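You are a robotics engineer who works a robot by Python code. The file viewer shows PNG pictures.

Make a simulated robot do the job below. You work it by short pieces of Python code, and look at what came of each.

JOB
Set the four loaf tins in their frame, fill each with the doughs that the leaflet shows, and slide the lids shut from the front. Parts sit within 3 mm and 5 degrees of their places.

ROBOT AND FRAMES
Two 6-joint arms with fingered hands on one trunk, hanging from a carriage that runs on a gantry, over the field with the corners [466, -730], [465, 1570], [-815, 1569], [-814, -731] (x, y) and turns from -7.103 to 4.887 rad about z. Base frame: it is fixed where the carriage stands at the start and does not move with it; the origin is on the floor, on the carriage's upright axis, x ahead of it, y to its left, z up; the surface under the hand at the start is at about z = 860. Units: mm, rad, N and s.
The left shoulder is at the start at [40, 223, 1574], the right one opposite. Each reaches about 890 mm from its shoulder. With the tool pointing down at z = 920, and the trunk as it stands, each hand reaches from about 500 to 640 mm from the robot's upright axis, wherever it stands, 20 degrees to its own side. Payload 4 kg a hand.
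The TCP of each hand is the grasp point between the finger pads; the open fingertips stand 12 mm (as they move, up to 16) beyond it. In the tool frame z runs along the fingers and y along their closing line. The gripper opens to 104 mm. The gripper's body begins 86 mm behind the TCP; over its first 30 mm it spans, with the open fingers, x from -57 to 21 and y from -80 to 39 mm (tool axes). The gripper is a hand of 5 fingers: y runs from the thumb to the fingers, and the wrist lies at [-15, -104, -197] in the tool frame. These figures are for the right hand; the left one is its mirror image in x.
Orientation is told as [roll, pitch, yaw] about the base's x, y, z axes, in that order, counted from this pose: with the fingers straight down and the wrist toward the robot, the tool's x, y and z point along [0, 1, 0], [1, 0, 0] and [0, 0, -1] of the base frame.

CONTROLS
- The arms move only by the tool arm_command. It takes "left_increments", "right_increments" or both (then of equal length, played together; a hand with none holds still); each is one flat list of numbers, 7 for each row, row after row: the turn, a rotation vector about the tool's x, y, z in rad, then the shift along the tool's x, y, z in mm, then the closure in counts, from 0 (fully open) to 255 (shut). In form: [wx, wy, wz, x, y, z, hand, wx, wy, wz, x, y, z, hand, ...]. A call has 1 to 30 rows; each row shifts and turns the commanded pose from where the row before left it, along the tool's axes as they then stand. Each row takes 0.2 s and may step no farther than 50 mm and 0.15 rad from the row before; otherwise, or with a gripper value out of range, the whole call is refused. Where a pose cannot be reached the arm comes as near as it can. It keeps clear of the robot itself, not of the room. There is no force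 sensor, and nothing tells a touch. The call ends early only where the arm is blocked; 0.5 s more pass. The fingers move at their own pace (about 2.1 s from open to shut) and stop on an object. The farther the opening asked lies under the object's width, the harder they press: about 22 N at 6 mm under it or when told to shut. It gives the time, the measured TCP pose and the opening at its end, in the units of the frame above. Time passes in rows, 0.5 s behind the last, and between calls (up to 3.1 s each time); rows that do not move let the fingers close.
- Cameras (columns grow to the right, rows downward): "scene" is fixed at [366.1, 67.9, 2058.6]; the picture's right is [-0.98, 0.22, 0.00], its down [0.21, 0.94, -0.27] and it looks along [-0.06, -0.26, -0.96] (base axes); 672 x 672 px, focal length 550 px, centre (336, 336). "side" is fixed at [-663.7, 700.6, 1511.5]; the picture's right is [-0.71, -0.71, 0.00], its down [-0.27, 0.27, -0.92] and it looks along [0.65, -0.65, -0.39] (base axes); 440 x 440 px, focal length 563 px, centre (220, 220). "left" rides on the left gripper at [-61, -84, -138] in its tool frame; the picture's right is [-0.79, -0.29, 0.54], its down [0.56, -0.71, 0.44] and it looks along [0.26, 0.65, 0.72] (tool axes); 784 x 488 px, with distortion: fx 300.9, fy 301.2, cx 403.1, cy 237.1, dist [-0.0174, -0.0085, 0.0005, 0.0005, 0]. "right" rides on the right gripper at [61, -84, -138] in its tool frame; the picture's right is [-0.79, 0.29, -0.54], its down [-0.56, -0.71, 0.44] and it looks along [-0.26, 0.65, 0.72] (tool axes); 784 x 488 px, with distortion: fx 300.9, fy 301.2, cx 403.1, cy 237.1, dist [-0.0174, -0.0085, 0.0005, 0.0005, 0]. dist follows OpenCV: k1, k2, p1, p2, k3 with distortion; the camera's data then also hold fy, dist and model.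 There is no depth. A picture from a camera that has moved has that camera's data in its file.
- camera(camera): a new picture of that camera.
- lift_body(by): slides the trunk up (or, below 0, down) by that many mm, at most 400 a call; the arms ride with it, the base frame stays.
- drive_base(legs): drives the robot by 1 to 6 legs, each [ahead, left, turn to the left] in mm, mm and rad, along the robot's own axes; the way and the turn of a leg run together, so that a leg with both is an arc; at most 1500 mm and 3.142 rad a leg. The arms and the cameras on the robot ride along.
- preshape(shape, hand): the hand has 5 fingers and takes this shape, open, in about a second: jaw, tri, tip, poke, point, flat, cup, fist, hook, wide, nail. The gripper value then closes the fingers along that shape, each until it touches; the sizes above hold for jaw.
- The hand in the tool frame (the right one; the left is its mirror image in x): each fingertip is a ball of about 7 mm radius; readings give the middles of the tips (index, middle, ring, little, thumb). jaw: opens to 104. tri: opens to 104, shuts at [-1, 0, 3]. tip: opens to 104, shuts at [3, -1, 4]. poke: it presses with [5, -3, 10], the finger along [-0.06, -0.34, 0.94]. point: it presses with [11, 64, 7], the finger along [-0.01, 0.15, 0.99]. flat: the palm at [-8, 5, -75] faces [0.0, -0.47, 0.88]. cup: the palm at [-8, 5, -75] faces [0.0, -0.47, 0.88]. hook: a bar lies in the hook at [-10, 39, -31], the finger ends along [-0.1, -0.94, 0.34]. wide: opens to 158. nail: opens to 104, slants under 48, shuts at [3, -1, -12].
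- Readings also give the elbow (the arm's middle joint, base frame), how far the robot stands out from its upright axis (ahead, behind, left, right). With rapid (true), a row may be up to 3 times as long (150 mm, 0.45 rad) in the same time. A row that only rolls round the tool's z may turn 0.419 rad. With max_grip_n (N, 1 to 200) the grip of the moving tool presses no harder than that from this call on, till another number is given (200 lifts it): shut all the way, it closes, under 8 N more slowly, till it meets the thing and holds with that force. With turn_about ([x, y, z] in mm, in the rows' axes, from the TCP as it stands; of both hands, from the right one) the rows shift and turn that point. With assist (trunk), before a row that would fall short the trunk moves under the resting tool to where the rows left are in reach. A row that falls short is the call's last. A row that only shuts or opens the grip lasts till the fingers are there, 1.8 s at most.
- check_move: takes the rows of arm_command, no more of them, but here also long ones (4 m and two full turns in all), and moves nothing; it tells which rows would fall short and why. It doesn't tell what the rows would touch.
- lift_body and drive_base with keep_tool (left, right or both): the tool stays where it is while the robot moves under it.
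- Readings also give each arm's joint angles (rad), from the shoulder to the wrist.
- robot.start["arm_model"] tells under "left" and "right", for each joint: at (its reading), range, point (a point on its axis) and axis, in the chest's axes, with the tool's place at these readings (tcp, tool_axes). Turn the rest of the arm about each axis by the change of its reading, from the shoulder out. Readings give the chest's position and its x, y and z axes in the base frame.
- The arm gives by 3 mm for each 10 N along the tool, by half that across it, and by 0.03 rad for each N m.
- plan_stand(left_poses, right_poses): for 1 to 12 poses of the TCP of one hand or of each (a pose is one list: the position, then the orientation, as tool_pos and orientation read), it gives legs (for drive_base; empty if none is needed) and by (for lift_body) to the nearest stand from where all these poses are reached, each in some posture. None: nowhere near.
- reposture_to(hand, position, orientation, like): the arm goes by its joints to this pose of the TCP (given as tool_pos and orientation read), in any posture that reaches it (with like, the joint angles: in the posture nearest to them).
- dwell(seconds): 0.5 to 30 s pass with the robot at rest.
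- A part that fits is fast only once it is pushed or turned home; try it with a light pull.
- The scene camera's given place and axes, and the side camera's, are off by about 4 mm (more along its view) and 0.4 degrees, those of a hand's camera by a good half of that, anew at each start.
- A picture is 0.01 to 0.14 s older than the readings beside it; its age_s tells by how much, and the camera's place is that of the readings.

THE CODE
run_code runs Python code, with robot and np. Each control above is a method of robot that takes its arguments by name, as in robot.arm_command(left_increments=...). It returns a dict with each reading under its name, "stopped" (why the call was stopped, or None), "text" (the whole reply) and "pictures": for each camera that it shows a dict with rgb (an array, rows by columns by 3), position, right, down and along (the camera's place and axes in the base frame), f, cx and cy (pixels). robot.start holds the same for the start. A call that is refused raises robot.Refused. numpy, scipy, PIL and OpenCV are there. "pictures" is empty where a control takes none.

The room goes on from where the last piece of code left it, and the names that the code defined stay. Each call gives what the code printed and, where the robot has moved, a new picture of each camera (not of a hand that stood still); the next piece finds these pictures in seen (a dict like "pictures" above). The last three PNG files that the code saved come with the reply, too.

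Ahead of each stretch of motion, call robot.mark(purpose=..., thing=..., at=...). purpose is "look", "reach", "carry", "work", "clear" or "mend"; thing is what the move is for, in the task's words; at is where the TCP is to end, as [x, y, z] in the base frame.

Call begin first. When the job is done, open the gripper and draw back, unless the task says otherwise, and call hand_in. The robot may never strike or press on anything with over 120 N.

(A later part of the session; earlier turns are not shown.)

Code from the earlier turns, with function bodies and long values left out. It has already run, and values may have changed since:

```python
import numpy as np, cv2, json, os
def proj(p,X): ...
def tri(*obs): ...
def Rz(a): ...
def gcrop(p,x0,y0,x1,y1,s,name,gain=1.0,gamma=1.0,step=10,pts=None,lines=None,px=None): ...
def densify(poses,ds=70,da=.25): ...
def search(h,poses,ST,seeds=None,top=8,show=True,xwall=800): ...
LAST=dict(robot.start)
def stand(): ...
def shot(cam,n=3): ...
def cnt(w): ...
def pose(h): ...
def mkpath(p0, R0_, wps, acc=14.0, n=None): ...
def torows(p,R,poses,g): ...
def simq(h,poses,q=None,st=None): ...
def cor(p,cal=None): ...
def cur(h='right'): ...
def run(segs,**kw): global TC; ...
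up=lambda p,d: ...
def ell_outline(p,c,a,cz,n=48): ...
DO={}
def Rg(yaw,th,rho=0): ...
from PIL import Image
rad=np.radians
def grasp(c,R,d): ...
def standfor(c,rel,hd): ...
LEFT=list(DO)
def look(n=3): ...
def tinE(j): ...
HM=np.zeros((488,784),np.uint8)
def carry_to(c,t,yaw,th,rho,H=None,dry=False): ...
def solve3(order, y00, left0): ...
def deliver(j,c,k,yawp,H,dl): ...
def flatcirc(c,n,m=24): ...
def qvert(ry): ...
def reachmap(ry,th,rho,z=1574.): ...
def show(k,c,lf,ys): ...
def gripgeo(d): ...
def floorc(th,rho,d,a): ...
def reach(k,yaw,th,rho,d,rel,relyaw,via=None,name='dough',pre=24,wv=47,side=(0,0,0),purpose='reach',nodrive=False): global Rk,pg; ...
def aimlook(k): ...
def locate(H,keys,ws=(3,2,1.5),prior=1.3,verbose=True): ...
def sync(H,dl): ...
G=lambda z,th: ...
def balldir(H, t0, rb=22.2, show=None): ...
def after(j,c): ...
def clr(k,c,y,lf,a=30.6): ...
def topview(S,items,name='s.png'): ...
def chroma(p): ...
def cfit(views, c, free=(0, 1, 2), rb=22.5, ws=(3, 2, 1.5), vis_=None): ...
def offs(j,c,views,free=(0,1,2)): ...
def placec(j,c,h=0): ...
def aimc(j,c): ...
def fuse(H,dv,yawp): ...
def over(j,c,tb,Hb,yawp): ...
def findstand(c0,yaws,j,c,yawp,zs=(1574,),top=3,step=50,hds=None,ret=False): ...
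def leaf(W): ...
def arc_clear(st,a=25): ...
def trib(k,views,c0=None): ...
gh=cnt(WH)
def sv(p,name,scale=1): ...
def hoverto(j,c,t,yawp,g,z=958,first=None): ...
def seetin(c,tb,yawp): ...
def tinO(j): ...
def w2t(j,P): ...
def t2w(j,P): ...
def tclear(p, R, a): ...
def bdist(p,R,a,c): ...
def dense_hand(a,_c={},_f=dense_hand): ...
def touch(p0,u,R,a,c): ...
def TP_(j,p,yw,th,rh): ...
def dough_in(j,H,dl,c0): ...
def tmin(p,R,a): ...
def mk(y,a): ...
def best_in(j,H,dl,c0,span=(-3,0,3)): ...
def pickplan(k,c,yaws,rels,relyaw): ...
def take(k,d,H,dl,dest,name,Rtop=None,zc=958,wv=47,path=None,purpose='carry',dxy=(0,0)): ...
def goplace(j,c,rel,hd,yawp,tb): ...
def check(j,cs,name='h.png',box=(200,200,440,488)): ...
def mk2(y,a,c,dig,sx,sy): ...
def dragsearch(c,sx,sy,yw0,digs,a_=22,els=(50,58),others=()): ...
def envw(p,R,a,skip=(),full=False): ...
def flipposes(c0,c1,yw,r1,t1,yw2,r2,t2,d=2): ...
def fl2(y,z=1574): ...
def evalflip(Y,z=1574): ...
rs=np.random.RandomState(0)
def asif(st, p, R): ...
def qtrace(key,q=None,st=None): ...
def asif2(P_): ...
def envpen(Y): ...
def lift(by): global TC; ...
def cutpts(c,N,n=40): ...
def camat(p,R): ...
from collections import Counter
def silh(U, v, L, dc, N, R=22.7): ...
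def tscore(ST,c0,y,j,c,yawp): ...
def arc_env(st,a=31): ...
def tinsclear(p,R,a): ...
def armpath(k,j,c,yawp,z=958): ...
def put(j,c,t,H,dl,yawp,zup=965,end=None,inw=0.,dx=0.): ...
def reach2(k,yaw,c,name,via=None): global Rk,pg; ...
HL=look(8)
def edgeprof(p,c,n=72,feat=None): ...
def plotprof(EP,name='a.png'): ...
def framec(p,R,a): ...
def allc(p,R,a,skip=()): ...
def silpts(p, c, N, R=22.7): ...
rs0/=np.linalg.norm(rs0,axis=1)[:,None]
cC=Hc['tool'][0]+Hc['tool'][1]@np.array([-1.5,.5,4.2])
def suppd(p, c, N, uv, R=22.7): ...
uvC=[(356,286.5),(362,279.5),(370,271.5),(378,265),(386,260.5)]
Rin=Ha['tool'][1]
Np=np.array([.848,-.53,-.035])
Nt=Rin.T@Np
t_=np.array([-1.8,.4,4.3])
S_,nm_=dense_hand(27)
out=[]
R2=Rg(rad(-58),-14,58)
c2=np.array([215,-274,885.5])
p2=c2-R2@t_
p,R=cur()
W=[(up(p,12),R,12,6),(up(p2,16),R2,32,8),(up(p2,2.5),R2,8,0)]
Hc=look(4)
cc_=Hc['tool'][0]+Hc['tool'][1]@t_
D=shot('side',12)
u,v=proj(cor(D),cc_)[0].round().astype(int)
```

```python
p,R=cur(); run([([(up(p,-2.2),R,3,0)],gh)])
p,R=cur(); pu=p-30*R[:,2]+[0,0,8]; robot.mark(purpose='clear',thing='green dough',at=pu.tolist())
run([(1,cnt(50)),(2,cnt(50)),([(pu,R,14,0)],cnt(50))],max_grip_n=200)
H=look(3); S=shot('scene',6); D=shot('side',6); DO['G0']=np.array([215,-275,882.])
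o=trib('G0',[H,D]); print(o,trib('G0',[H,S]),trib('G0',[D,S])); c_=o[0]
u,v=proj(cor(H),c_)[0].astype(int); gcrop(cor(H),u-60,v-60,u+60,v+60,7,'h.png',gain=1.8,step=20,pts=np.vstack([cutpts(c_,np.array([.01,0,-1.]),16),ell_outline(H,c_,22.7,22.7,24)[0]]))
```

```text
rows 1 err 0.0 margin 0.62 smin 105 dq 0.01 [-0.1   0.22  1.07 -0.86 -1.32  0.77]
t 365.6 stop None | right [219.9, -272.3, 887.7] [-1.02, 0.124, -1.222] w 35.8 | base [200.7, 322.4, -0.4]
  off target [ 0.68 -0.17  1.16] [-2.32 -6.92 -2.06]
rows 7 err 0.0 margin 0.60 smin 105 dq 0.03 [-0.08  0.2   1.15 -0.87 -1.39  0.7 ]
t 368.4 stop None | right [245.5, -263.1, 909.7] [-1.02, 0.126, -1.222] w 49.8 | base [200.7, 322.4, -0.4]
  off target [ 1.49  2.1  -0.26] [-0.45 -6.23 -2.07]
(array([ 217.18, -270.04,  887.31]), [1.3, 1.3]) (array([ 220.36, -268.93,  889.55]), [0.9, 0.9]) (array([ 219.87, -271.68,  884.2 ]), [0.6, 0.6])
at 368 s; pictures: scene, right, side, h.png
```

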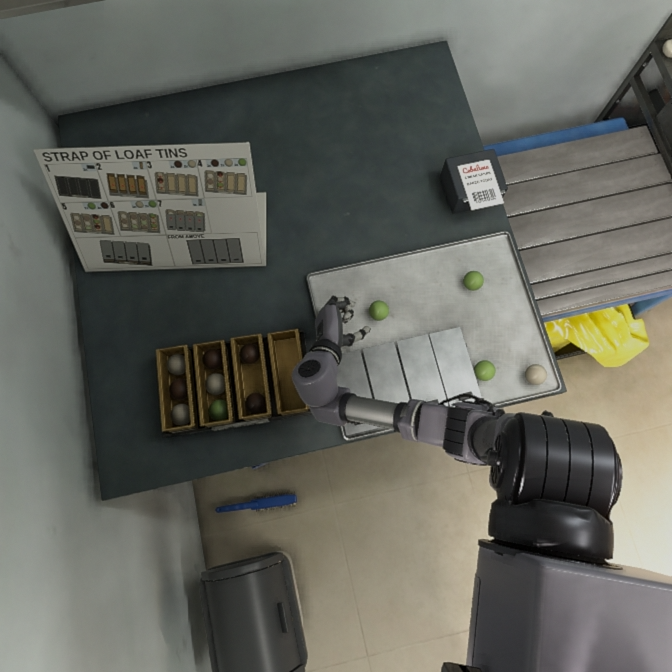

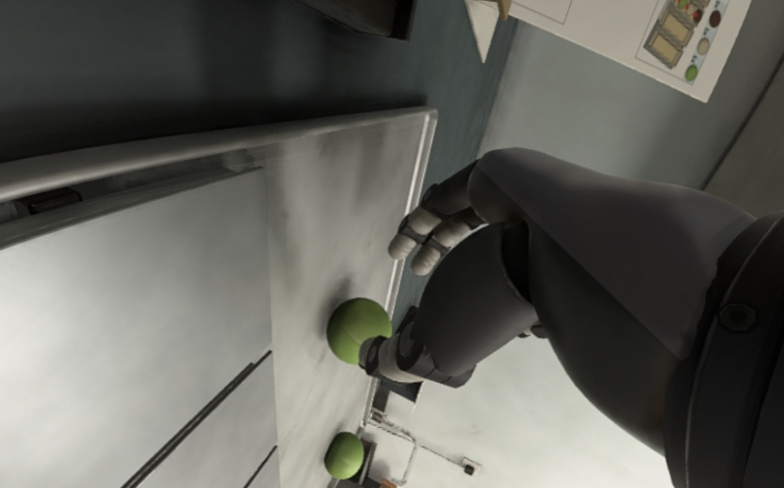

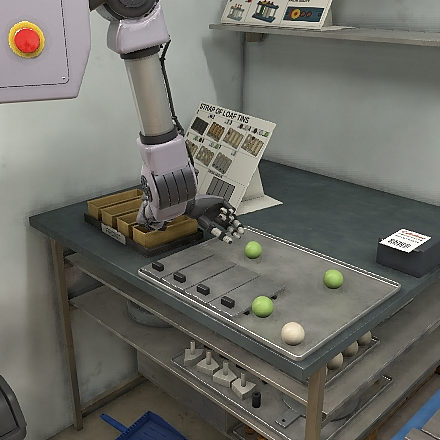

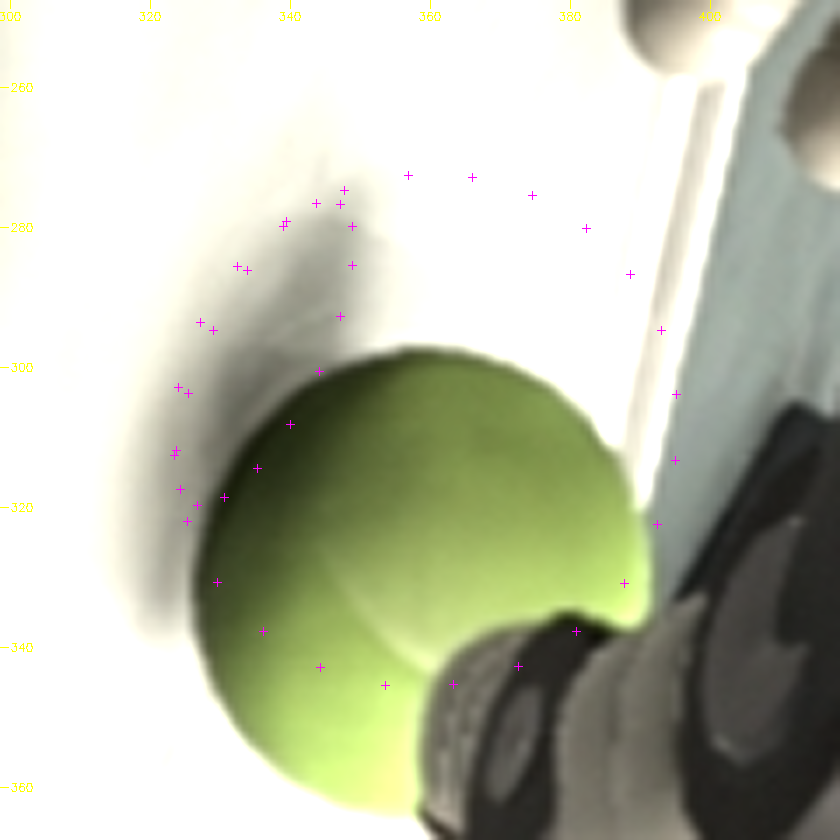

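```python
S=shot('scene',12); D=shot('side',12); H=look(8)
X,e=tri((cor(S),379,310),(cor(D),253,250),(cor(H),359,330.5)); DO['G0']=X; o=trib('G0',[D,S]); print(X,o,trib('G0',[H,D,S])); cb=o[0]; DO['G0']=cb; dl=locate(H,['G0','G1'])
plotprof([edgeprof(H,cb-dl),edgeprof(S,cb),edgeprof(D,cb)]); ims=[]
for p_ in (S,D):
    u,v=proj(cor(p_),cb)[0].round().astype(int); ims.append(gcrop(cor(p_),u-18,v-18,u+18,v+18,14,None,gain=1.1,step=6,pts=ell_outline(p_,cb,22.7,22.7,16)[0]))
u,v=proj(cor(H),cb-dl)[0].astype(int); ims.append(gcrop(cor(H),u-42,v-42,u+42,v+42,6,None,gain=1.3,step=20,pts=ell_outline(H,cb-dl,22.7,22.7,24)[0]))
Image.fromarray(np.hstack(ims)).save('h.png')
```

```text
[ 187.6  -278.5   885.24] (array([ 189.  , -278.42,  884.63]), [0.0, 0.0]) (array([ 188.83, -278.16,  885.21]), [0.4, 0.4, 0.3])
delta [ 0.67  0.1  -0.88] r [22.74 22.65] reading-picture [1.1  1.04 0.44]
0 [22.86  0.03 -0.2 ] toward camera [0.74 0.63 0.25]
1 [22.77 -0.14  0.07] toward camera [0.14 0.28 0.95]
2 [22.74 -0.4  -0.69] toward camera [-0.59  0.68  0.44]
at 368 s; pictures: a.png, h.png
```

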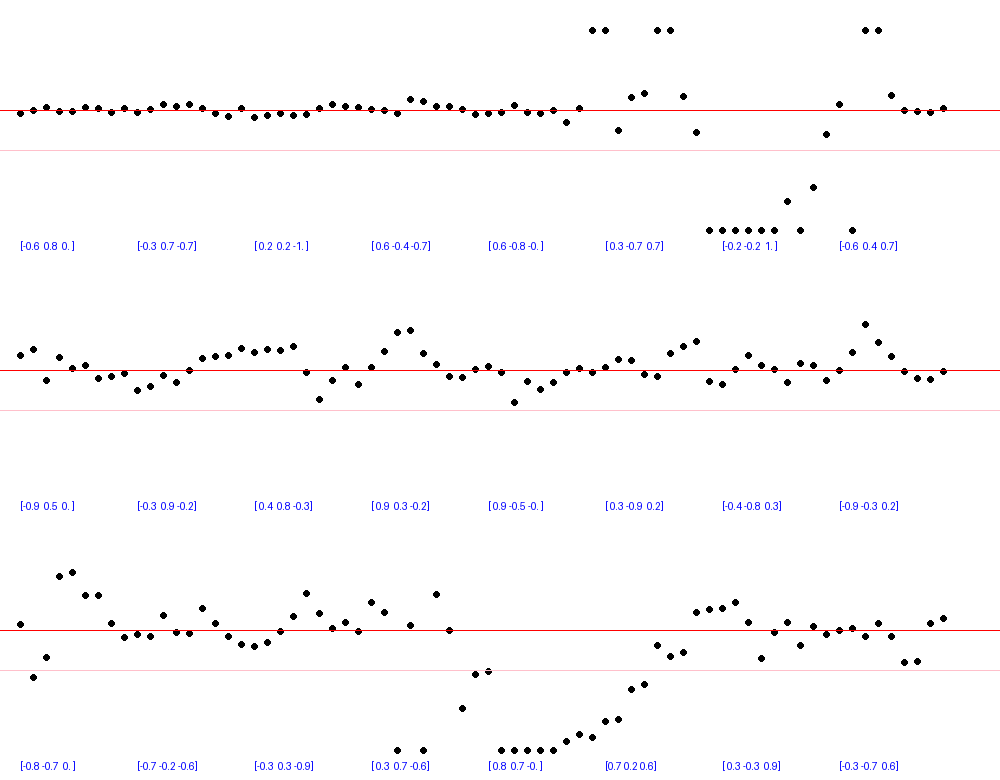

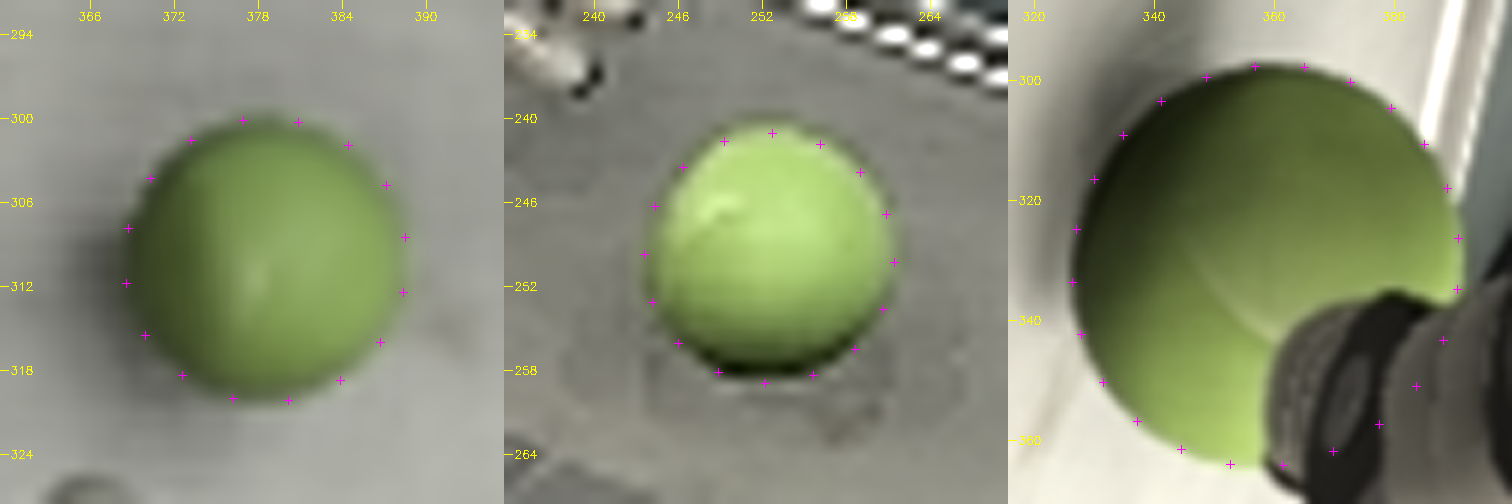

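```python
S=shot('scene',24); D=shot('side',24)
def chroma(p):
    a=np.array(p['rgb'],float); return (a[...,1]-a[...,2])/(a[...,1]+4)
ims=[]
for p_,c_ in ((S,cb),(S,DO['G1']),(D,cb),(D,DO['G1'])):
    q={**cor(p_),'rgb':np.clip(chroma(p_)*500,0,255)[...,None].repeat(3,2)}; u,v=proj(cor(p_),c_)[0].round().astype(int)
    ims.append(gcrop(q,u-15,v-15,u+15,v+15,13,None,gain=1.,step=6,pts=ell_outline(p_,c_,22.7,22.7,24)[0]))
Image.fromarray(np.hstack(ims)).save('a.png')
u,v=proj(cor(H),cb-dl)[0].astype(int); Nr=np.array([.97,.1,-.2]); Nr/=np.linalg.norm(Nr)
gcrop(cor(H),u-42,v-42,u+42,v+42,10,'h.png',gain=1.5,step=20,pts=cutpts(cb-dl,Nr,16)); print(R2@Nt)
```

```text
[ 0.2  -0.17 -0.96]
at 368 s; pictures: a.png, h.png
```

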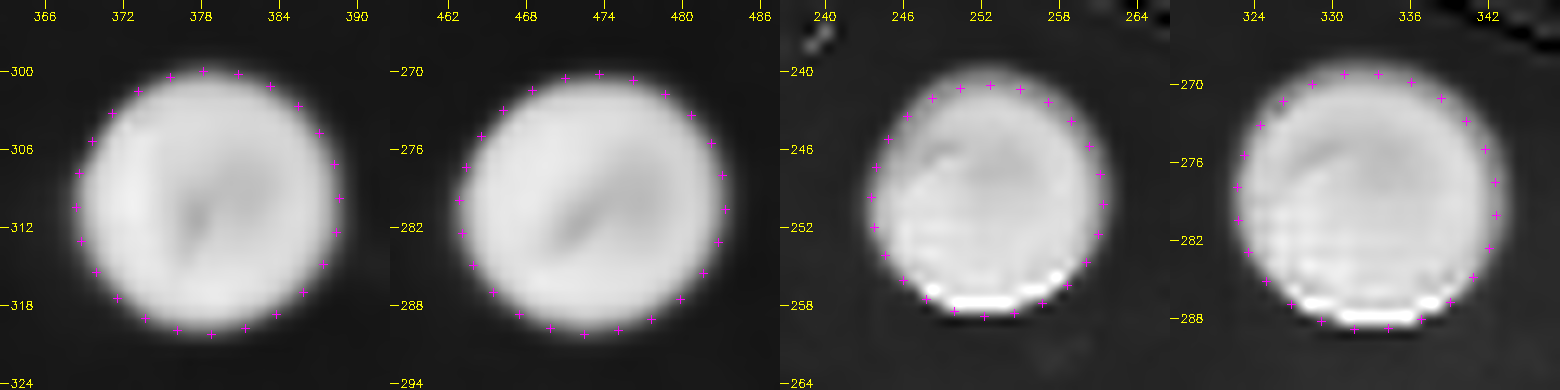

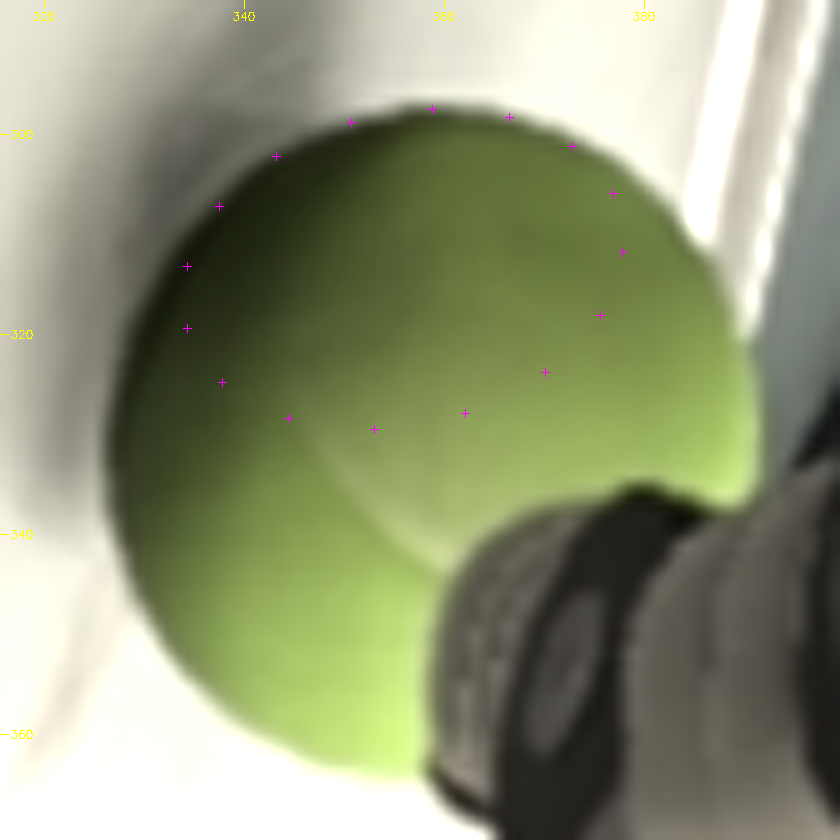

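```python
def looksearch(cb,rng_lo,rng_hi,azok,elmax,n=6000,cl0=14,top=8):
    out=[]; cc=Counter()
    for i in range(n):
        y=rs.uniform(rng_lo,rng_hi); yw,th_,rh=y[:3]; off=y[3:]; R=Rg(rad(yw),th_,rh); p=cb+off
        q=camat(p,R); v=q['position']-cb; el=np.degrees(np.arcsin(v[2]/np.linalg.norm(v))); az=np.degrees(np.arctan2(v[1],v[0]))
        if el>elmax or not azok(az): cc['dir']+=1; continue
        uv=proj(q,ell_outline(q,cb,24,24,12)[0]).round().astype(int)
        if (uv<3).any() or (uv[:,0]>780).any() or (uv[:,1]>484).any() or (HM[uv[:,1],uv[:,0]]>0).sum()>1: cc['occ']+=1; continue
        cl=allc(p,R,31)
        if cl[0]<cl0: cc['env']+=1; continue
        e=simq('right',densify([cur(),(p,R)],40,.15))
        if e[0]>1: cc['ik']+=1; continue
        out.append((round(el),round(az),round(np.linalg.norm(v)),y[:3].round().tolist(),off.round().tolist(),cl,np.round(e[1:4],2).tolist(),e[4].round(2)))
        if len(out)>50: break
    print(cc)
    for o in sorted(out,key=lambda o:o[0]-.3*min(o[6][1],60)-.2*min(o[5][0],25)-20*min(o[6][0],.3))[:top]: print(o)
looksearch(cb,[-150,-15,35,-60,-70,10],[-80,30,65,40,70,55],lambda a:-35<a<5,22)
looksearch(cb,[-40,0,25,-100,-110,10],[20,45,60,20,-20,45],lambda a:a>165 or a<-160,18)
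```

```text
Counter({'dir': 5001, 'occ': 809, 'env': 98, 'ik': 58})
(19, 2, 126, [-124.0, 24.0, 64.0], [-45.0, -46.0, 54.0], (27.1, 'ball', 'th1.2'), [0.36, 65.73, 0.13], array([ 0.14,  0.36,  0.68, -0.75, -1.65,  1.14]))
(18, 0, 152, [-114.0, 14.0, 62.0], [-21.0, -52.0, 49.0], (14.6, 'tins', 'cam0.0'), [0.39, 63.08, 0.14], array([ 0.19,  0.36,  0.66, -0.71, -1.61,  1.09]))
(18, -2, 126, [-115.0, 9.0, 63.0], [-49.0, -40.0, 37.0], (15.8, 'ball', 'th1.2'), [0.38, 57.74, 0.15], array([ 0.18,  0.38,  0.63, -0.61, -1.63,  1.11]))
(15, 3, 130, [-141.0, 24.0, 65.0], [-47.0, 8.0, 51.0], (22.0, 'rim', 'cam0.0'), [0.16, 50.99, 0.12], array([ 0.23,  0.33,  0.56, -0.58, -1.84,  1.24]))
(20, -3, 139, [-100.0, -5.0, 63.0], [-36.0, -51.0, 36.0], (17.6, 'ball', 'th1.0'), [0.43, 59.37, 0.18], array([ 0.19,  0.39,  0.65, -0.57, -1.58,  0.99]))
(20, -5, 219, [-131.0, 29.0, 38.0], [39.0, -61.0, 52.0], (15.6, 'tins', 'cam0.0'), [0.38, 68.26, 0.12], array([ 0.24,  0.31,  0.69, -0.77, -1.63,  1.51]))
(21, 2, 147, [-98.0, -2.0, 61.0], [-26.0, -52.0, 39.0], (17.7, 'ball', 'th0.7'), [0.44, 71.16, 0.13], array([ 0.14,  0.38,  0.76, -0.6 , -1.57,  0.98]))
(22, -7, 150, [-119.0, 14.0, 58.0], [-30.0, -54.0, 46.0], (21.8, 'ball', 'th0.6'), [0.38, 62.29, 0.13], array([ 0.19,  0.39,  0.67, -0.61, -1.63,  1.16]))
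Counter({'dir': 3958, 'env': 623, 'ik': 439, 'occ': 194})
(8, 168, 199, [-0.0, 12.0, 59.0], [-82.0, -90.0, 20.0], (24.1, 'floor', 'cam0.0'), [0.16, 60.11, 0.37], array([-0.59,  0.81,  0.75, -2.7 , -0.86,  2.63]))
(13, 165, 206, [-2.0, 16.0, 59.0], [-79.0, -78.0, 44.0], (37.6, 'lid', 'cam0.0'), [0.28, 67.21, 0.36], array([-0.71,  0.85,  0.87, -2.58, -0.88,  2.58]))
(9, 166, 222, [8.0, 13.0, 58.0], [-82.0, -59.0, 25.0], (29.7, 'floor', 'cam0.0'), [0.05, 60.7, 0.35], array([-0.64,  0.83,  0.77, -2.81, -0.97,  2.68]))
(7, 166, 170, [-5.0, 21.0, 57.0], [-47.0, -87.0, 18.0], (17.2, 'floor', 'cam0.0'), [0.06, 57.26, 0.39], array([-0.51,  0.8 ,  0.71, -2.8 , -0.91,  2.73]))
(12, 165, 193, [-6.0, 18.0, 54.0], [-72.0, -84.0, 27.0], (29.8, 'lid', 'cam0.0'), [0.18, 61.63, 0.4], array([-0.63,  0.84,  0.81, -2.68, -0.85,  2.73]))
(6, 167, 194, [-14.0, 27.0, 57.0], [-80.0, -91.0, 24.0], (15.1, 'floor', 'cam0.0'), [0.13, 49.44, 0.37], array([-0.51,  0.78,  0.61, -2.73, -1.02,  2.74]))
(12, 171, 198, [3.0, 10.0, 60.0], [-78.0, -100.0, 33.0], (30.0, 'ball', 'cam0.0'), [0.17, 61.37, 0.37], array([-0.62,  0.85,  0.78, -2.69, -0.85,  2.62]))
(7, 169, 223, [5.0, 11.0, 59.0], [-99.0, -83.0, 17.0], (22.0, 'floor', 'cam0.0'), [0.06, 52.48, 0.38], array([-0.57,  0.81,  0.66, -2.8 , -0.96,  2.68]))
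at 368 s; pictures: none, as the robot has not moved
```

```python
Rl=Rg(rad(-115),12,61); pl=cb+[-34,-52,47]
W=[(cb+[25,-5,60],Rg(rad(-80),-5,58),30,30),(pl,Rl,30,0)]
print([allc(p,R,32)[0] for p,R in mkpath(*cur(),W)]); assert min(allc(p,R,32) for p,R in mkpath(*cur(),W))[0]>8
robot.mark(purpose='look',thing='tilted green dough',at=pl.tolist())
run([(W,cnt(50))]); HL=look(8); dl=locate(HL,['G0']); plotprof([edgeprof(HL,cb-dl)])
u,v=proj(cor(HL),cb)[0].astype(int); gcrop(cor(HL),u-70,v-70,u+70,v+70,6,'h.png',gain=1.4,step=20,pts=ell_outline(HL,cb-dl,22.7,22.7,24)[0])
```

```text
[2.8, 7.4, 14.8, 18.5, 16.6, 15.5, 17.8, 21.7, 22.7]
Traceback (most recent call last):
  File "code234", line 3, in <module>
    print([allc(p,R,32)[0] for p,R in mkpath(*cur(),W)]); assert min(allc(p,R,32) for p,R in mkpath(*cur(),W))[0]>8
                                                                 ^^^^^^^^^^^^^^^^^^^^^^^^^^^^^^^^^^^^^^^^^^^^^^^^^^
AssertionError
at 368 s; pictures: none, as the robot has not moved
```

```python
print(allc(*cur(),32))
robot.mark(purpose='look',thing='tilted green dough',at=pl.tolist())
run([(W,cnt(50))]); HL=look(8); dl=locate(HL,['G0']); plotprof([edgeprof(HL,cb-dl)])
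u,v=proj(cor(HL),cb)[0].astype(int); gcrop(cor(HL),u-70,v-70,u+70,v+70,6,'h.png',gain=1.4,step=20,pts=ell_outline(HL,cb-dl,22.7,22.7,24)[0])
```

```text
(1.4, 'tins', 'cam0.0')
rows 9 err 0.0 margin 0.37 smin 65 dq 0.12 [ 0.17  0.38  0.69 -0.65 -1.62  1.1 ]
t 370.7 stop None | right [154.8, -329.7, 931.3] [-1.073, -0.101, -1.825] w 49.8 | base [200.7, 322.4, -0.4]
  off target [-0.2   0.72 -0.33] [-0.27 -0.92 -1.58]
delta [ 0.3  -1.28 -2.46] r [22.83] reading-picture [ 0.07 -0.73 -0.83]
0 [23.1   0.02 -0.05] toward camera [ 0.93 -0.04  0.37]
at 371 s; pictures: scene, right, side, a.png, h.png
```

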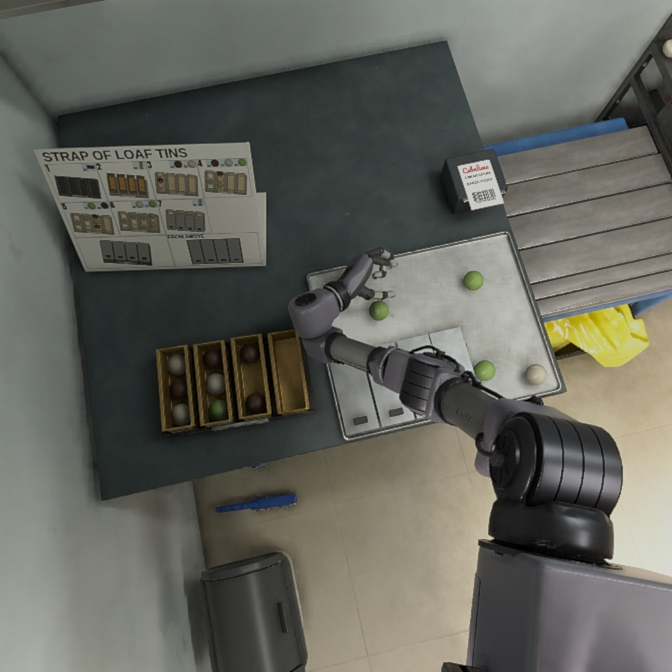

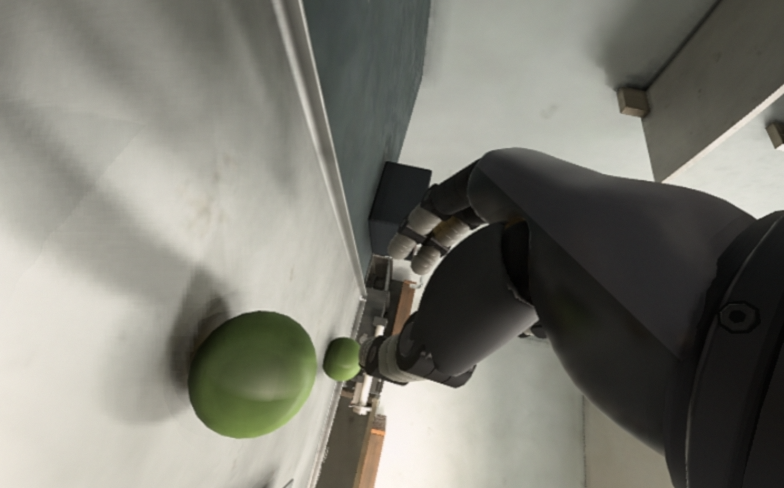

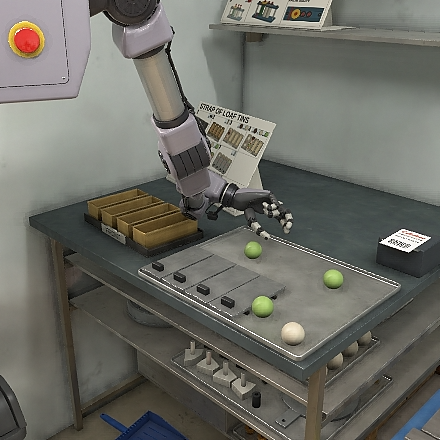

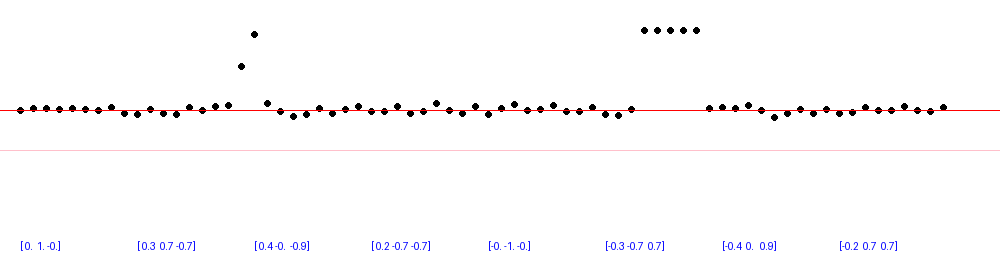

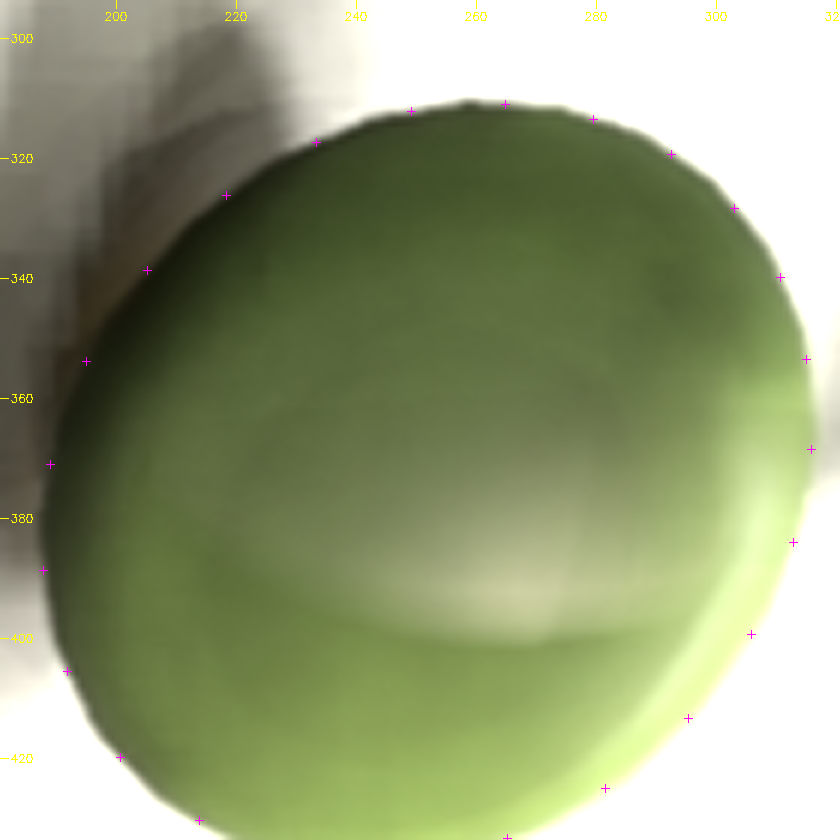

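```python
G=rs0[:20000]; ok=(G@[.93,-.04,.37]<-.45)&(G@[.74,.63,.25]<-.48)&(G@[.14,.28,.95]<-.55)&(G@[-.59,.68,.44]<-.36)&(G[:,2]>-.88); Nm=G[ok].mean(0); Nm/=np.linalg.norm(Nm)
print(Nm,'tilt',np.degrees(np.arccos(-Nm[2])),'az',np.degrees(np.arctan2(Nm[1],Nm[0])),'spread',np.degrees(np.arccos(G[ok]@Nm)).max())
azm=np.degrees(np.arctan2(Nm[1],Nm[0])); tl=np.degrees(np.arccos(-Nm[2])); cb=np.array([189,-278.2,885.8]); DO['G0']=cb
R1=Rg(rad(azm+90),0,3+tl); R2=Rg(rad(-98),0,3); print(R2@R1.T@Nm); dd=.5; pg=grasp(cb,R1,dd); Rk=R1
W=[(cb+[-5,-5,72],Rg(rad(-75),5,52),35,30),(pg-30*R1[:,2]+[0,0,8],R1,30,0)]
print([allc(p,R,31)[0] for p,R in mkpath(*cur(),W)],allc(pg,R1,31,('G0',)))
robot.mark(purpose='mend',thing='tilted green dough',at=pg.tolist())
run([(W,cnt(47))]); H,dl=aimlook('G0'); plotprof([edgeprof(H,cb-dl)])
```

```text
[-0.4  -0.65 -0.65] tilt 49.33513357871719 az -121.46587545665811 spread 25.384900617417568
[-0.  0. -1.]
[22.3, 23.5, 26.4, 29.8, 33.8, 38.6, 42.0, 37.4, 31.4, 26.0, 21.4, 18.0, 16.0, 15.5, 16.2, 16.8] (6.4, 'floor', 'idx0.0')
rows 16 err 0.0 margin 0.38 smin 73 dq 0.15 [-0.6   0.36  1.47 -1.13 -0.77  0.93]
t 374.2 stop None | right [203.9, -254.3, 913.5] [-0.915, -0.005, -0.555] w 47.7 | base [200.7, 322.4, -0.4]
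  off target [ 1.21  0.15 -0.44] [-3.97 -3.43 -5.82]
delta [-0.47 -0.16  0.36] r [22.73] reading-picture [ 0.03 -0.69  1.2 ]
0 [22.97 -0.2  -0.11] toward camera [0.09 0.94 0.32]
at 374 s; pictures: scene, right, side, h.png, a.png
```

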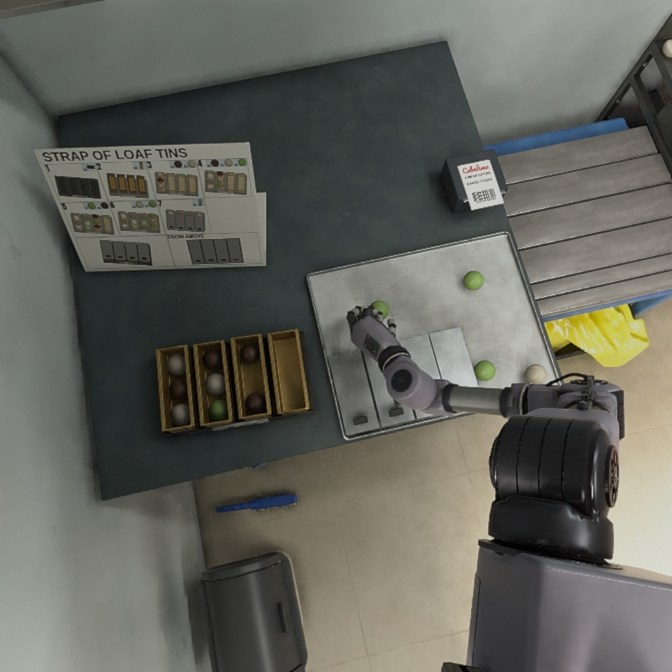

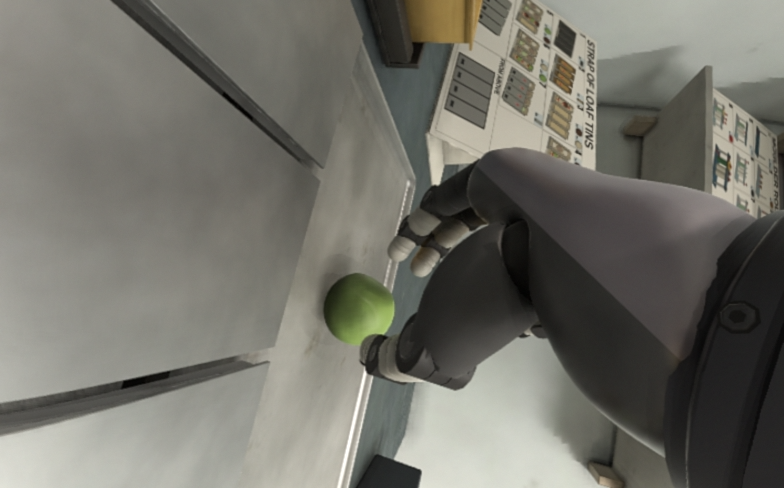

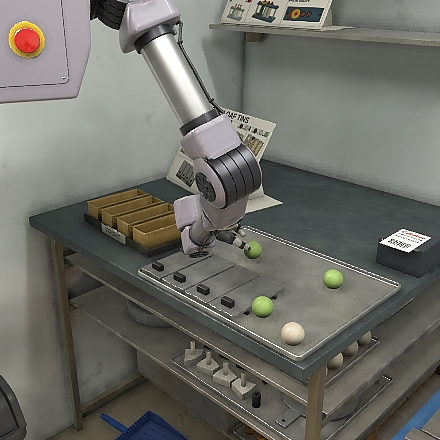

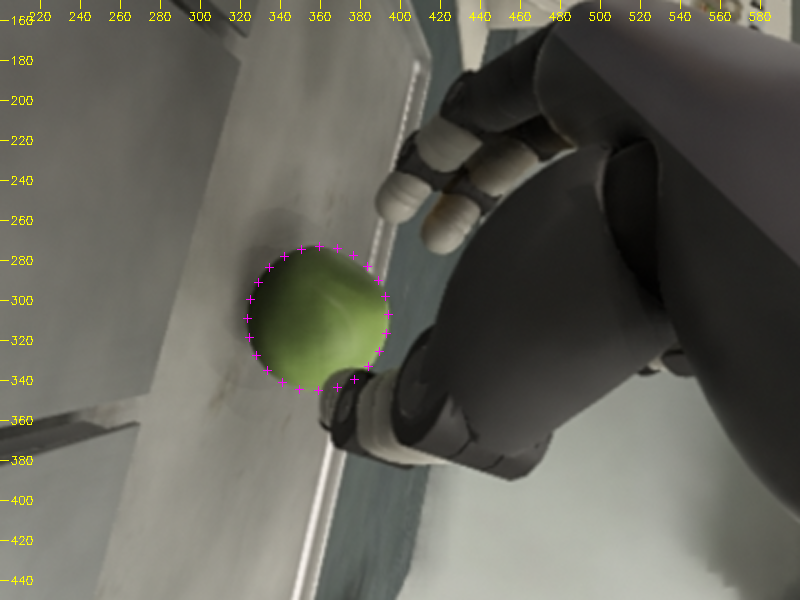

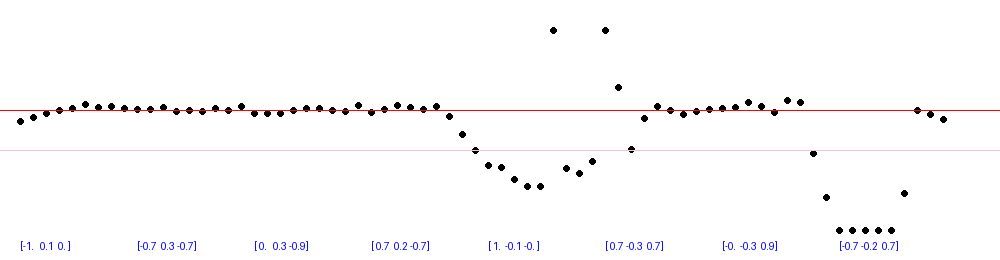

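```python
U,v,L,r=edgeprof(H,cb-dl); u_=(U[40]+U[41]); u_/=np.linalg.norm(u_); N2=np.cos(rad(24))*u_+np.sin(rad(24))*(-v); print(N2,np.degrees(np.arccos(-N2[2])),np.degrees(np.arctan2(N2[1],N2[0])))
P=(cb-dl)+U*r[:,None]; idx=[33,34,35,36,37,38,39,40,42,43,44,47,48]; uvp=proj(cor(H),P[idx]); res=[]
for az in range(-6,36,3):
    for el in range(15,42,3):
        N=np.array([np.cos(rad(el))*np.cos(rad(az)),np.cos(rad(el))*np.sin(rad(az)),np.sin(rad(el))]); e=suppd(H,cb-dl+U.T@(r*0)/72,N,uvp); res.append((round(float(np.sqrt((e**2).mean())),2),az,el))
print(sorted(res)[:6])
t_=gripgeo(.5)[1]; out=[]
for yw in (-82,-76,-70):
  for t1 in (0,5,10):
    for r1 in (-50,-53,-56):
        R1=Rg(rad(yw),t1,r1); c1=allc(cb-R1@t_,R1,30.6,('G0',))
        if c1[0]<3: continue
        for t2 in (-5,0,4):
            for r2 in (56,59,62):
                R2=Rg(rad(-98),t2,r2); c2=np.array([105,-312,882.]); f=envw(c2-R2@t_,R2,29,('G0',),True)
                out.append((round(float(np.degrees(np.arccos(-(R2@R1.T@N2)[2]))),1),yw,t1,r1,c1,t2,r2,f['floor'],f['lid'][0],f['rim'][0]))
for o in sorted([o for o in out if o[7][0]>1],key=lambda o:o[0])[:8]: print(o)
```

```text
[0.87 0.2  0.46] 117.48769948403287 12.785006895197775
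[(0.3, 15, 27), (0.37, 15, 30), (0.37, 18, 24), (0.39, 15, 24), (0.41, 18, 27), (0.45, 18, 21)]
(2.6, -76, 5, -53, (3.3, 'floor', 'lit2.0'), 4, 62, (2.2, 'cam0.0'), 13.3, 37.4)
(2.7, -76, 5, -53, (3.3, 'floor', 'lit2.0'), 0, 62, (1.8, 'idx0.0'), 24.0, 34.4)
(2.9, -76, 10, -53, (4.0, 'floor', 'lit2.0'), 4, 62, (2.2, 'cam0.0'), 13.3, 37.4)
(2.9, -70, 10, -53, (4.0, 'floor', 'lit2.0'), 0, 62, (1.8, 'idx0.0'), 24.0, 34.4)
(4.2, -76, 10, -53, (4.0, 'floor', 'lit2.0'), 0, 62, (1.8, 'idx0.0'), 24.0, 34.4)
(4.4, -70, 10, -53, (4.0, 'floor', 'lit2.0'), 4, 62, (2.2, 'cam0.0'), 13.3, 37.4)
(4.8, -70, 5, -53, (3.3, 'floor', 'lit2.0'), 0, 62, (1.8, 'idx0.0'), 24.0, 34.4)
(5.4, -82, 5, -53, (3.3, 'floor', 'lit2.0'), 4, 62, (2.2, 'cam0.0'), 13.3, 37.4)
at 374 s; pictures: none, as the robot has not moved
```

```python
N2=np.array([np.cos(rad(27))*np.cos(rad(14.5)),np.cos(rad(27))*np.sin(rad(14.5)),np.sin(rad(27))])
R1=Rg(rad(-75),8,-53); R2=Rg(rad(-98),0,59.5); pg=cb+[0,0,.4]-R1@t_; Rk=R1; c2=np.array([105,-312,881.8]); p2=c2-R2@t_; print(R2@R1.T@N2)
W=[(cb+[5,12,58],Rg(rad(-45),0,35),35,20),(cb+[-15,0,62],Rg(rad(-70),0,-20),40,30),(pg-30*R1[:,2]+[0,0,9],R1,30,0)]
WF=[(up(pg,8),R1,8,4),(cb+[-3,0,18]-Rg(rad(-76),6,-46)@t_,Rg(rad(-76),6,-46),20,8),(up(p2,14),R2,32,8),(up(p2,2),R2,8,0)]
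PP=mkpath(*cur(),W); print([allc(p,R,31)[0] for p,R in PP]); o=simq('right',PP); print(o); PF=mkpath(pg,R1,WF); print(simq('right',[(pg,R1)]+PF,o[4]),[allc(p,R,25,('G0',))[0] for p,R in PF])
assert min(allc(p,R,31) for p,R in PP)[0]>8 and o[2]>30
robot.mark(purpose='mend',thing='tilted green dough',at=pg.tolist())
run([(W,cnt(47))]); H,dl=aimlook('G0'); plotprof([edgeprof(H,cb-dl)])
u,v=proj(cor(H),cb-dl)[0].astype(int); gcrop(cor(H),u-50,v-50,u+50,v+50,8,'h.png',gain=1.4,step=20,pts=cutpts(cb-dl,N2,16))
```

```text
[ 0.09  0.04 -1.  ]
[17.0, 18.1, 21.2, 25.8, 29.3, 29.9, 30.6, 31.4, 32.2, 33.2, 34.3, 34.7, 34.6, 32.4, 29.2, 26.2, 23.5, 21.2, 19.2, 18.0, 17.6]
(np.float64(508.15076605355677), np.float64(0.0), np.float64(24.911458425156006), np.float64(0.46938351010047974), array([-0.83,  0.94,  1.08, -2.41, -0.68,  3.  ]))
(np.float64(520.5285893457789), np.float64(0.0), np.float64(23.680949284113368), np.float64(0.63596614090064), array([-0.01,  0.38,  0.79, -0.59, -1.47,  1.09])) [13.0, 21.1, 26.9, 26.9, 26.4, 26.1, 25.9, 25.8, 25.7, 25.8, 25.9, 25.7, 24.3, 23.0, 21.8, 20.7, 19.7, 18.8, 18.0, 17.3, 16.7, 16.3, 12.1, 4.1]
Traceback (most recent call last):
  File "code238", line 6, in <module>
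    assert min(allc(p,R,31) for p,R in PP)[0]>8 and o[2]>30
           ^^^^^^^^^^^^^^^^^^^^^^^^^^^^^^^^^^^^^^^^^^^^^^^^
AssertionError
at 374 s; pictures: none, as the robot has not moved
```

```python
def flipset(yw1,t1,r1,yw2,t2,r2,c2,mid=None):
    R1=Rg(rad(yw1),t1,r1); R2=Rg(rad(yw2),t2,r2); pg=cb-R1@t_; p2=c2-R2@t_; Ra=Rg(rad(yw1),t1,r1+6)
    m=[] if mid is None else [(.5*(cb+c2)+[0,0,30],Rg(rad(mid[0]),mid[1],0))]
    return [(pg-30*R1[:,2]+[0,0,9],R1),(pg,R1),(cb+[0,0,18]-Ra@t_,Ra)]+m+[(up(p2,14),R2),(p2,R2)]
Ps=flipset(-75,8,-53,-98,0,59.5,c2)
seeds=np.array([[-.5,.8,1.2,1.5,-.6,.5],[-.5,.8,1.2,-2.4,-.6,2.9],[-.5,.8,1.2,.5,.7,0],[-.5,.8,1.2,2.4,-.9,-.5]])
print('here'); r=search('right',Ps[:2],[stand()],seeds=seeds,top=4)
ST=[(*standfor(cb,(rx,ry),hd),1500) for hd in np.arange(-1.6,.3,.2) for rx in range(100,501,50) for ry in range(-650,-149,50)]
res=search('right',Ps,ST,seeds=seeds[[0,3]],top=10)
```

```text
here
right 2 ok
[ 202.8  322.3   -0.4 1499.2] 38 0.4 lo [-0.75  0.55  1.09  0.52  0.56  1.2 ] hi [-0.62  0.63  1.24  0.7   0.57  1.3 ]
right 207 ok
[ 449.11   64.35   -1.6  1500.  ] 77 0.26 lo [-0.33 -0.15  1.02 -1.67 -1.   -0.71] hi [-0.1   0.53  1.81  1.83 -0.72  0.86]
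[ 447.65   14.37   -1.6  1500.  ] 73 0.25 lo [-0.48 -0.15  1.14 -1.7  -0.95 -0.75] hi [-0.24  0.58  1.9   1.92 -0.68  0.88]
[ 497.63   12.91   -1.6  1500.  ] 69 0.36 lo [-0.49 -0.04  1.16 -1.6  -1.03 -0.85] hi [-0.23  0.66  1.86  2.05 -0.67  0.86]
[ 499.09   62.89   -1.6  1500.  ] 69 0.36 lo [-0.33 -0.04  1.04 -1.58 -1.08 -0.81] hi [-0.08  0.6   1.77  1.94 -0.72  0.84]
[ 450.57  114.33   -1.6  1500.  ] 69 0.27 lo [-0.18 -0.14  0.85 -1.66 -1.05 -0.71] hi [ 0.05  0.48  1.69  1.75 -0.74  0.87]
[ 367.38  158.47   -1.4  1500.  ] 67 0.25 lo [-0.24 -0.15  0.76 -1.57 -1.11 -0.61] hi [ 0.12  0.48  1.7   1.78 -0.71  0.92]
[ 446.19  -35.61   -1.6  1500.  ] 66 0.25 lo [-0.63 -0.15  1.23 -1.74 -0.91 -0.83] hi [-0.37  0.62  1.97  2.03 -0.63  0.93]
[ 425.15  117.7    -1.4  1500.  ] 66 0.34 lo [-0.39 -0.07  0.98 -1.5  -1.05 -0.75] hi [-0.05  0.63  1.78  2.05 -0.61  0.86]
[ 416.65  166.97   -1.4  1500.  ] 65 0.34 lo [-0.24 -0.06  0.8  -1.5  -1.05 -0.71] hi [ 0.11  0.57  1.68  1.93 -0.68  0.89]
[ 375.87  109.2    -1.4  1500.  ] 65 0.23 lo [-0.39 -0.17  0.95 -1.58 -1.09 -0.65] hi [-0.04  0.53  1.81  1.88 -0.65  0.89]
at 374 s; pictures: none, as the robot has not moved
```

```python
s=stand(); 
for k in LAST:
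    if 'elbow' in k or 'stands' in k: print(k,LAST[k])
relL=lambda P: (Rz(-s[2])@(np.array(P)-[s[0],s[1],0])).round()
print('left tcp',relL(LAST['left_tool_pos']))
ST=[(*standfor(cb,(rx,ry),hd),1500) for hd in np.arange(-1.3,-.75,.1) for rx in range(200,501,25) for ry in range(-600,-249,25)]
ST=[x for x in ST if x[0]<335]
for c2_,yw2 in (((105,-312,881.8),-98),((150,-318,881.8),-90),((120,-335,881.8),-75)):
    Ps=flipset(-70,10,-53,yw2,0,59.5,np.array(c2_)); print(c2_,yw2,envw(*Ps[-1],29,('G0',),True),Ps[-1][1]@Ps[1][1].T@N2)
    res=search('right',Ps,ST,seeds=seeds[[0]],top=3)
```

```text
left_elbow [121.5, 609.8, 1240.6]
right_elbow [-38.6, 53.8, 1214.2]
stands out [292.0, 250.0, 303.0, 557.0]
left tcp [187. 236. 932.]
(105, -312, 881.8) -98 {'ball': (112.7, 'mid0.0'), 'rim': (37.5, 'cam0.0'), 'floor': (1.8, 'idx0.0'), 'lid': (26.4, 'cam0.0'), 'box': (191.2, 'mid0.0')} [ 0.07 -0.02 -1.  ]
right 88 ok
[ 322.89  174.1    -1.3  1500.  ] 64 0.24 lo [-0.26 -0.16  0.72 -1.52 -1.19 -0.64] hi [ 0.16  0.48  1.71  1.82 -0.66  0.95]
[ 316.2   198.19   -1.3  1500.  ] 62 0.25 lo [-0.19 -0.15  0.58 -1.52 -1.19 -0.63] hi [ 0.25  0.46  1.65  1.78 -0.69  0.99]
[ 329.58  150.01   -1.3  1500.  ] 62 0.23 lo [-0.34 -0.17  0.82 -1.53 -1.19 -0.66] hi [ 0.07  0.51  1.77  1.87 -0.63  0.92]
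(150, -318, 881.8) -90 {'ball': (161.3, 'th0.0'), 'rim': (9.8, 'cam0.0'), 'floor': (1.8, 'idx0.0'), 'lid': (12.4, 'cam0.0'), 'box': (227.1, 'mid0.0')} [ 0.07 -0.01 -1.  ]
right 86 ok
[ 316.2   198.19   -1.3  1500.  ] 62 0.2 lo [-0.18 -0.2   0.58 -1.64 -1.13 -0.63] hi [ 0.24  0.46  1.65  1.78 -0.69  0.98]
[ 291.31  217.56   -1.2  1500.  ] 57 0.24 lo [-0.21 -0.16  0.53 -1.56 -1.18 -0.63] hi [ 0.28  0.5   1.64  1.85 -0.61  1.  ]
[ 314.61  226.62   -1.2  1500.  ] 57 0.28 lo [-0.21 -0.12  0.56 -1.53 -1.15 -0.69] hi [ 0.27  0.55  1.62  1.94 -0.59  0.98]
(120, -335, 881.8) -75 {'ball': (123.3, 'th0.0'), 'rim': (26.6, 'idx1.0'), 'floor': (1.8, 'idx0.0'), 'lid': (-0.4, 'cam0.0'), 'box': (198.8, 'mid0.0')} [ 0.07  0.01 -1.  ]
right 179 ok
[ 322.89  174.1    -1.3  1500.  ] 64 0.28 lo [-0.26 -0.12  0.92 -1.7  -0.83 -0.64] hi [-0.01  0.48  1.7   1.82 -0.65  0.86]
[ 316.2   198.19   -1.3  1500.  ] 63 0.29 lo [-0.18 -0.11  0.83 -1.71 -0.83 -0.63] hi [ 0.07  0.46  1.64  1.78 -0.65  0.87]
[ 329.58  150.01   -1.3  1500.  ] 62 0.28 lo [-0.33 -0.12  1.   -1.71 -0.82 -0.66] hi [-0.08  0.51  1.75  1.87 -0.62  0.85]
at 374 s; pictures: none, as the robot has not moved
```

```python
print(np.round(stand(),2),pose('right')[0],cur()[0],LAST['right_gripper_width'],LEFT)
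c2=np.array([112,-318,881.8]); Ps=flipset(-71,10,-53,-92,0,59.5,c2); print(envw(*Ps[-1],29,('G0',),True),envw(*Ps[1],30.6,('G0',),True),Ps[-1][1]@Ps[1][1].T@N2)
ST=[(x,y,hd,1500) for hd in (-1.3,-1.2,-1.1) for x in range(280,401,20) for y in range(140,281,20)]
res=search('right',Ps,ST,seeds=seeds[[0]],top=40,show=False)
res=sorted(res,key=lambda r:-min(r[1],300*r[2],(r[4][1]+.26)*300))
for r in res[:5]: print(r[0],round(r[1]),round(r[2],2),r[4].round(2),r[5].round(2))
stG=tuple(res[0][0]); Pm=(np.array([170,-270,965.]),Rg(rad(-74),0,0))
key=densify([cur(),(up(cur()[0],35),cur()[1]),asif(stG,*Pm)]+[asif(stG,*P_) for P_ in Ps],150,.3)[1:]; Qk=qtrace(key); print(len(key),Qk[:,1].round(2),Qk[:,4].round(2)); print('hover now at',asif(stG,*Pm)[0],allc(*asif(stG,*Pm),31))
print(robot.check_move(right_increments=np.array(torows(*cur(),key,cnt(47)))[:30].ravel().tolist())['text'][:200])
```

```text
[ 202.8  322.3   -0.4 1499.2] [ 203.9 -254.3  913.5] [ 202.69 -254.45  913.94] 47.7 ['G1', 'W4', 'G3', 'G0']
{'ball': (124.1, 'mid0.0'), 'rim': (36.3, 'idx1.8'), 'floor': (1.8, 'idx0.0'), 'lid': (16.9, 'cam0.0'), 'box': (195.9, 'mid0.0')} {'ball': (67.5, 'wrist1.0'), 'rim': (66.7, 'mid2.0'), 'floor': (4.0, 'lit2.0'), 'lid': (33.3, 'th1.0'), 'box': (197.0, 'palm0.1')} [ 0.07  0.   -1.  ]
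[ 380.   200.    -1.3 1500. ] 62 0.36 [-0.23 -0.04  0.77 -1.49 -1.04 -0.75] [ 0.13  0.58  1.65  1.99 -0.63  0.89]
[ 400.   180.    -1.3 1500. ] 62 0.38 [-0.31 -0.02  0.87 -1.47 -1.02 -0.8 ] [ 0.05  0.63  1.69  2.09 -0.59  0.87]
[ 380.   180.    -1.3 1500. ] 63 0.35 [-0.29 -0.06  0.85 -1.49 -1.04 -0.75] [ 0.07  0.59  1.7   2.03 -0.6   0.88]
[ 400.   200.    -1.3 1500. ] 60 0.39 [-0.25 -0.01  0.79 -1.47 -1.02 -0.8 ] [ 0.11  0.61  1.64  2.05 -0.62  0.88]
[ 400.   160.    -1.3 1500. ] 59 0.37 [-0.37 -0.03  0.94 -1.47 -1.03 -0.81] [-0.01  0.64  1.74  2.13 -0.56  0.86]
19 [ 0.4   0.34  0.28  0.25  0.22  0.38  0.5   0.58  0.58  0.5   0.52  0.45  0.33  0.2   0.08 -0.   -0.04 -0.04 -0.04] [-0.83 -0.81 -0.86 -0.93 -0.99 -0.84 -0.69 -0.66 -0.83 -0.85 -0.72 -0.63 -0.7  -0.79 -0.83 -0.84 -0.91 -1.04 -1.03]
hover now at [ 441.73 -133.68  965.  ] (24.7, 'tins', 'mid0.0')
every row is in reach
right fingertips at the last pose, as now bent (base frame): [[470.0, -224.0, 875.0], [465.0, -232.0, 890.0], [463.0, -174.0, 934.0], [460.0, -175.0, 951.0], [421.0, -186.0, 882.
at 374 s; pictures: scene, side
```

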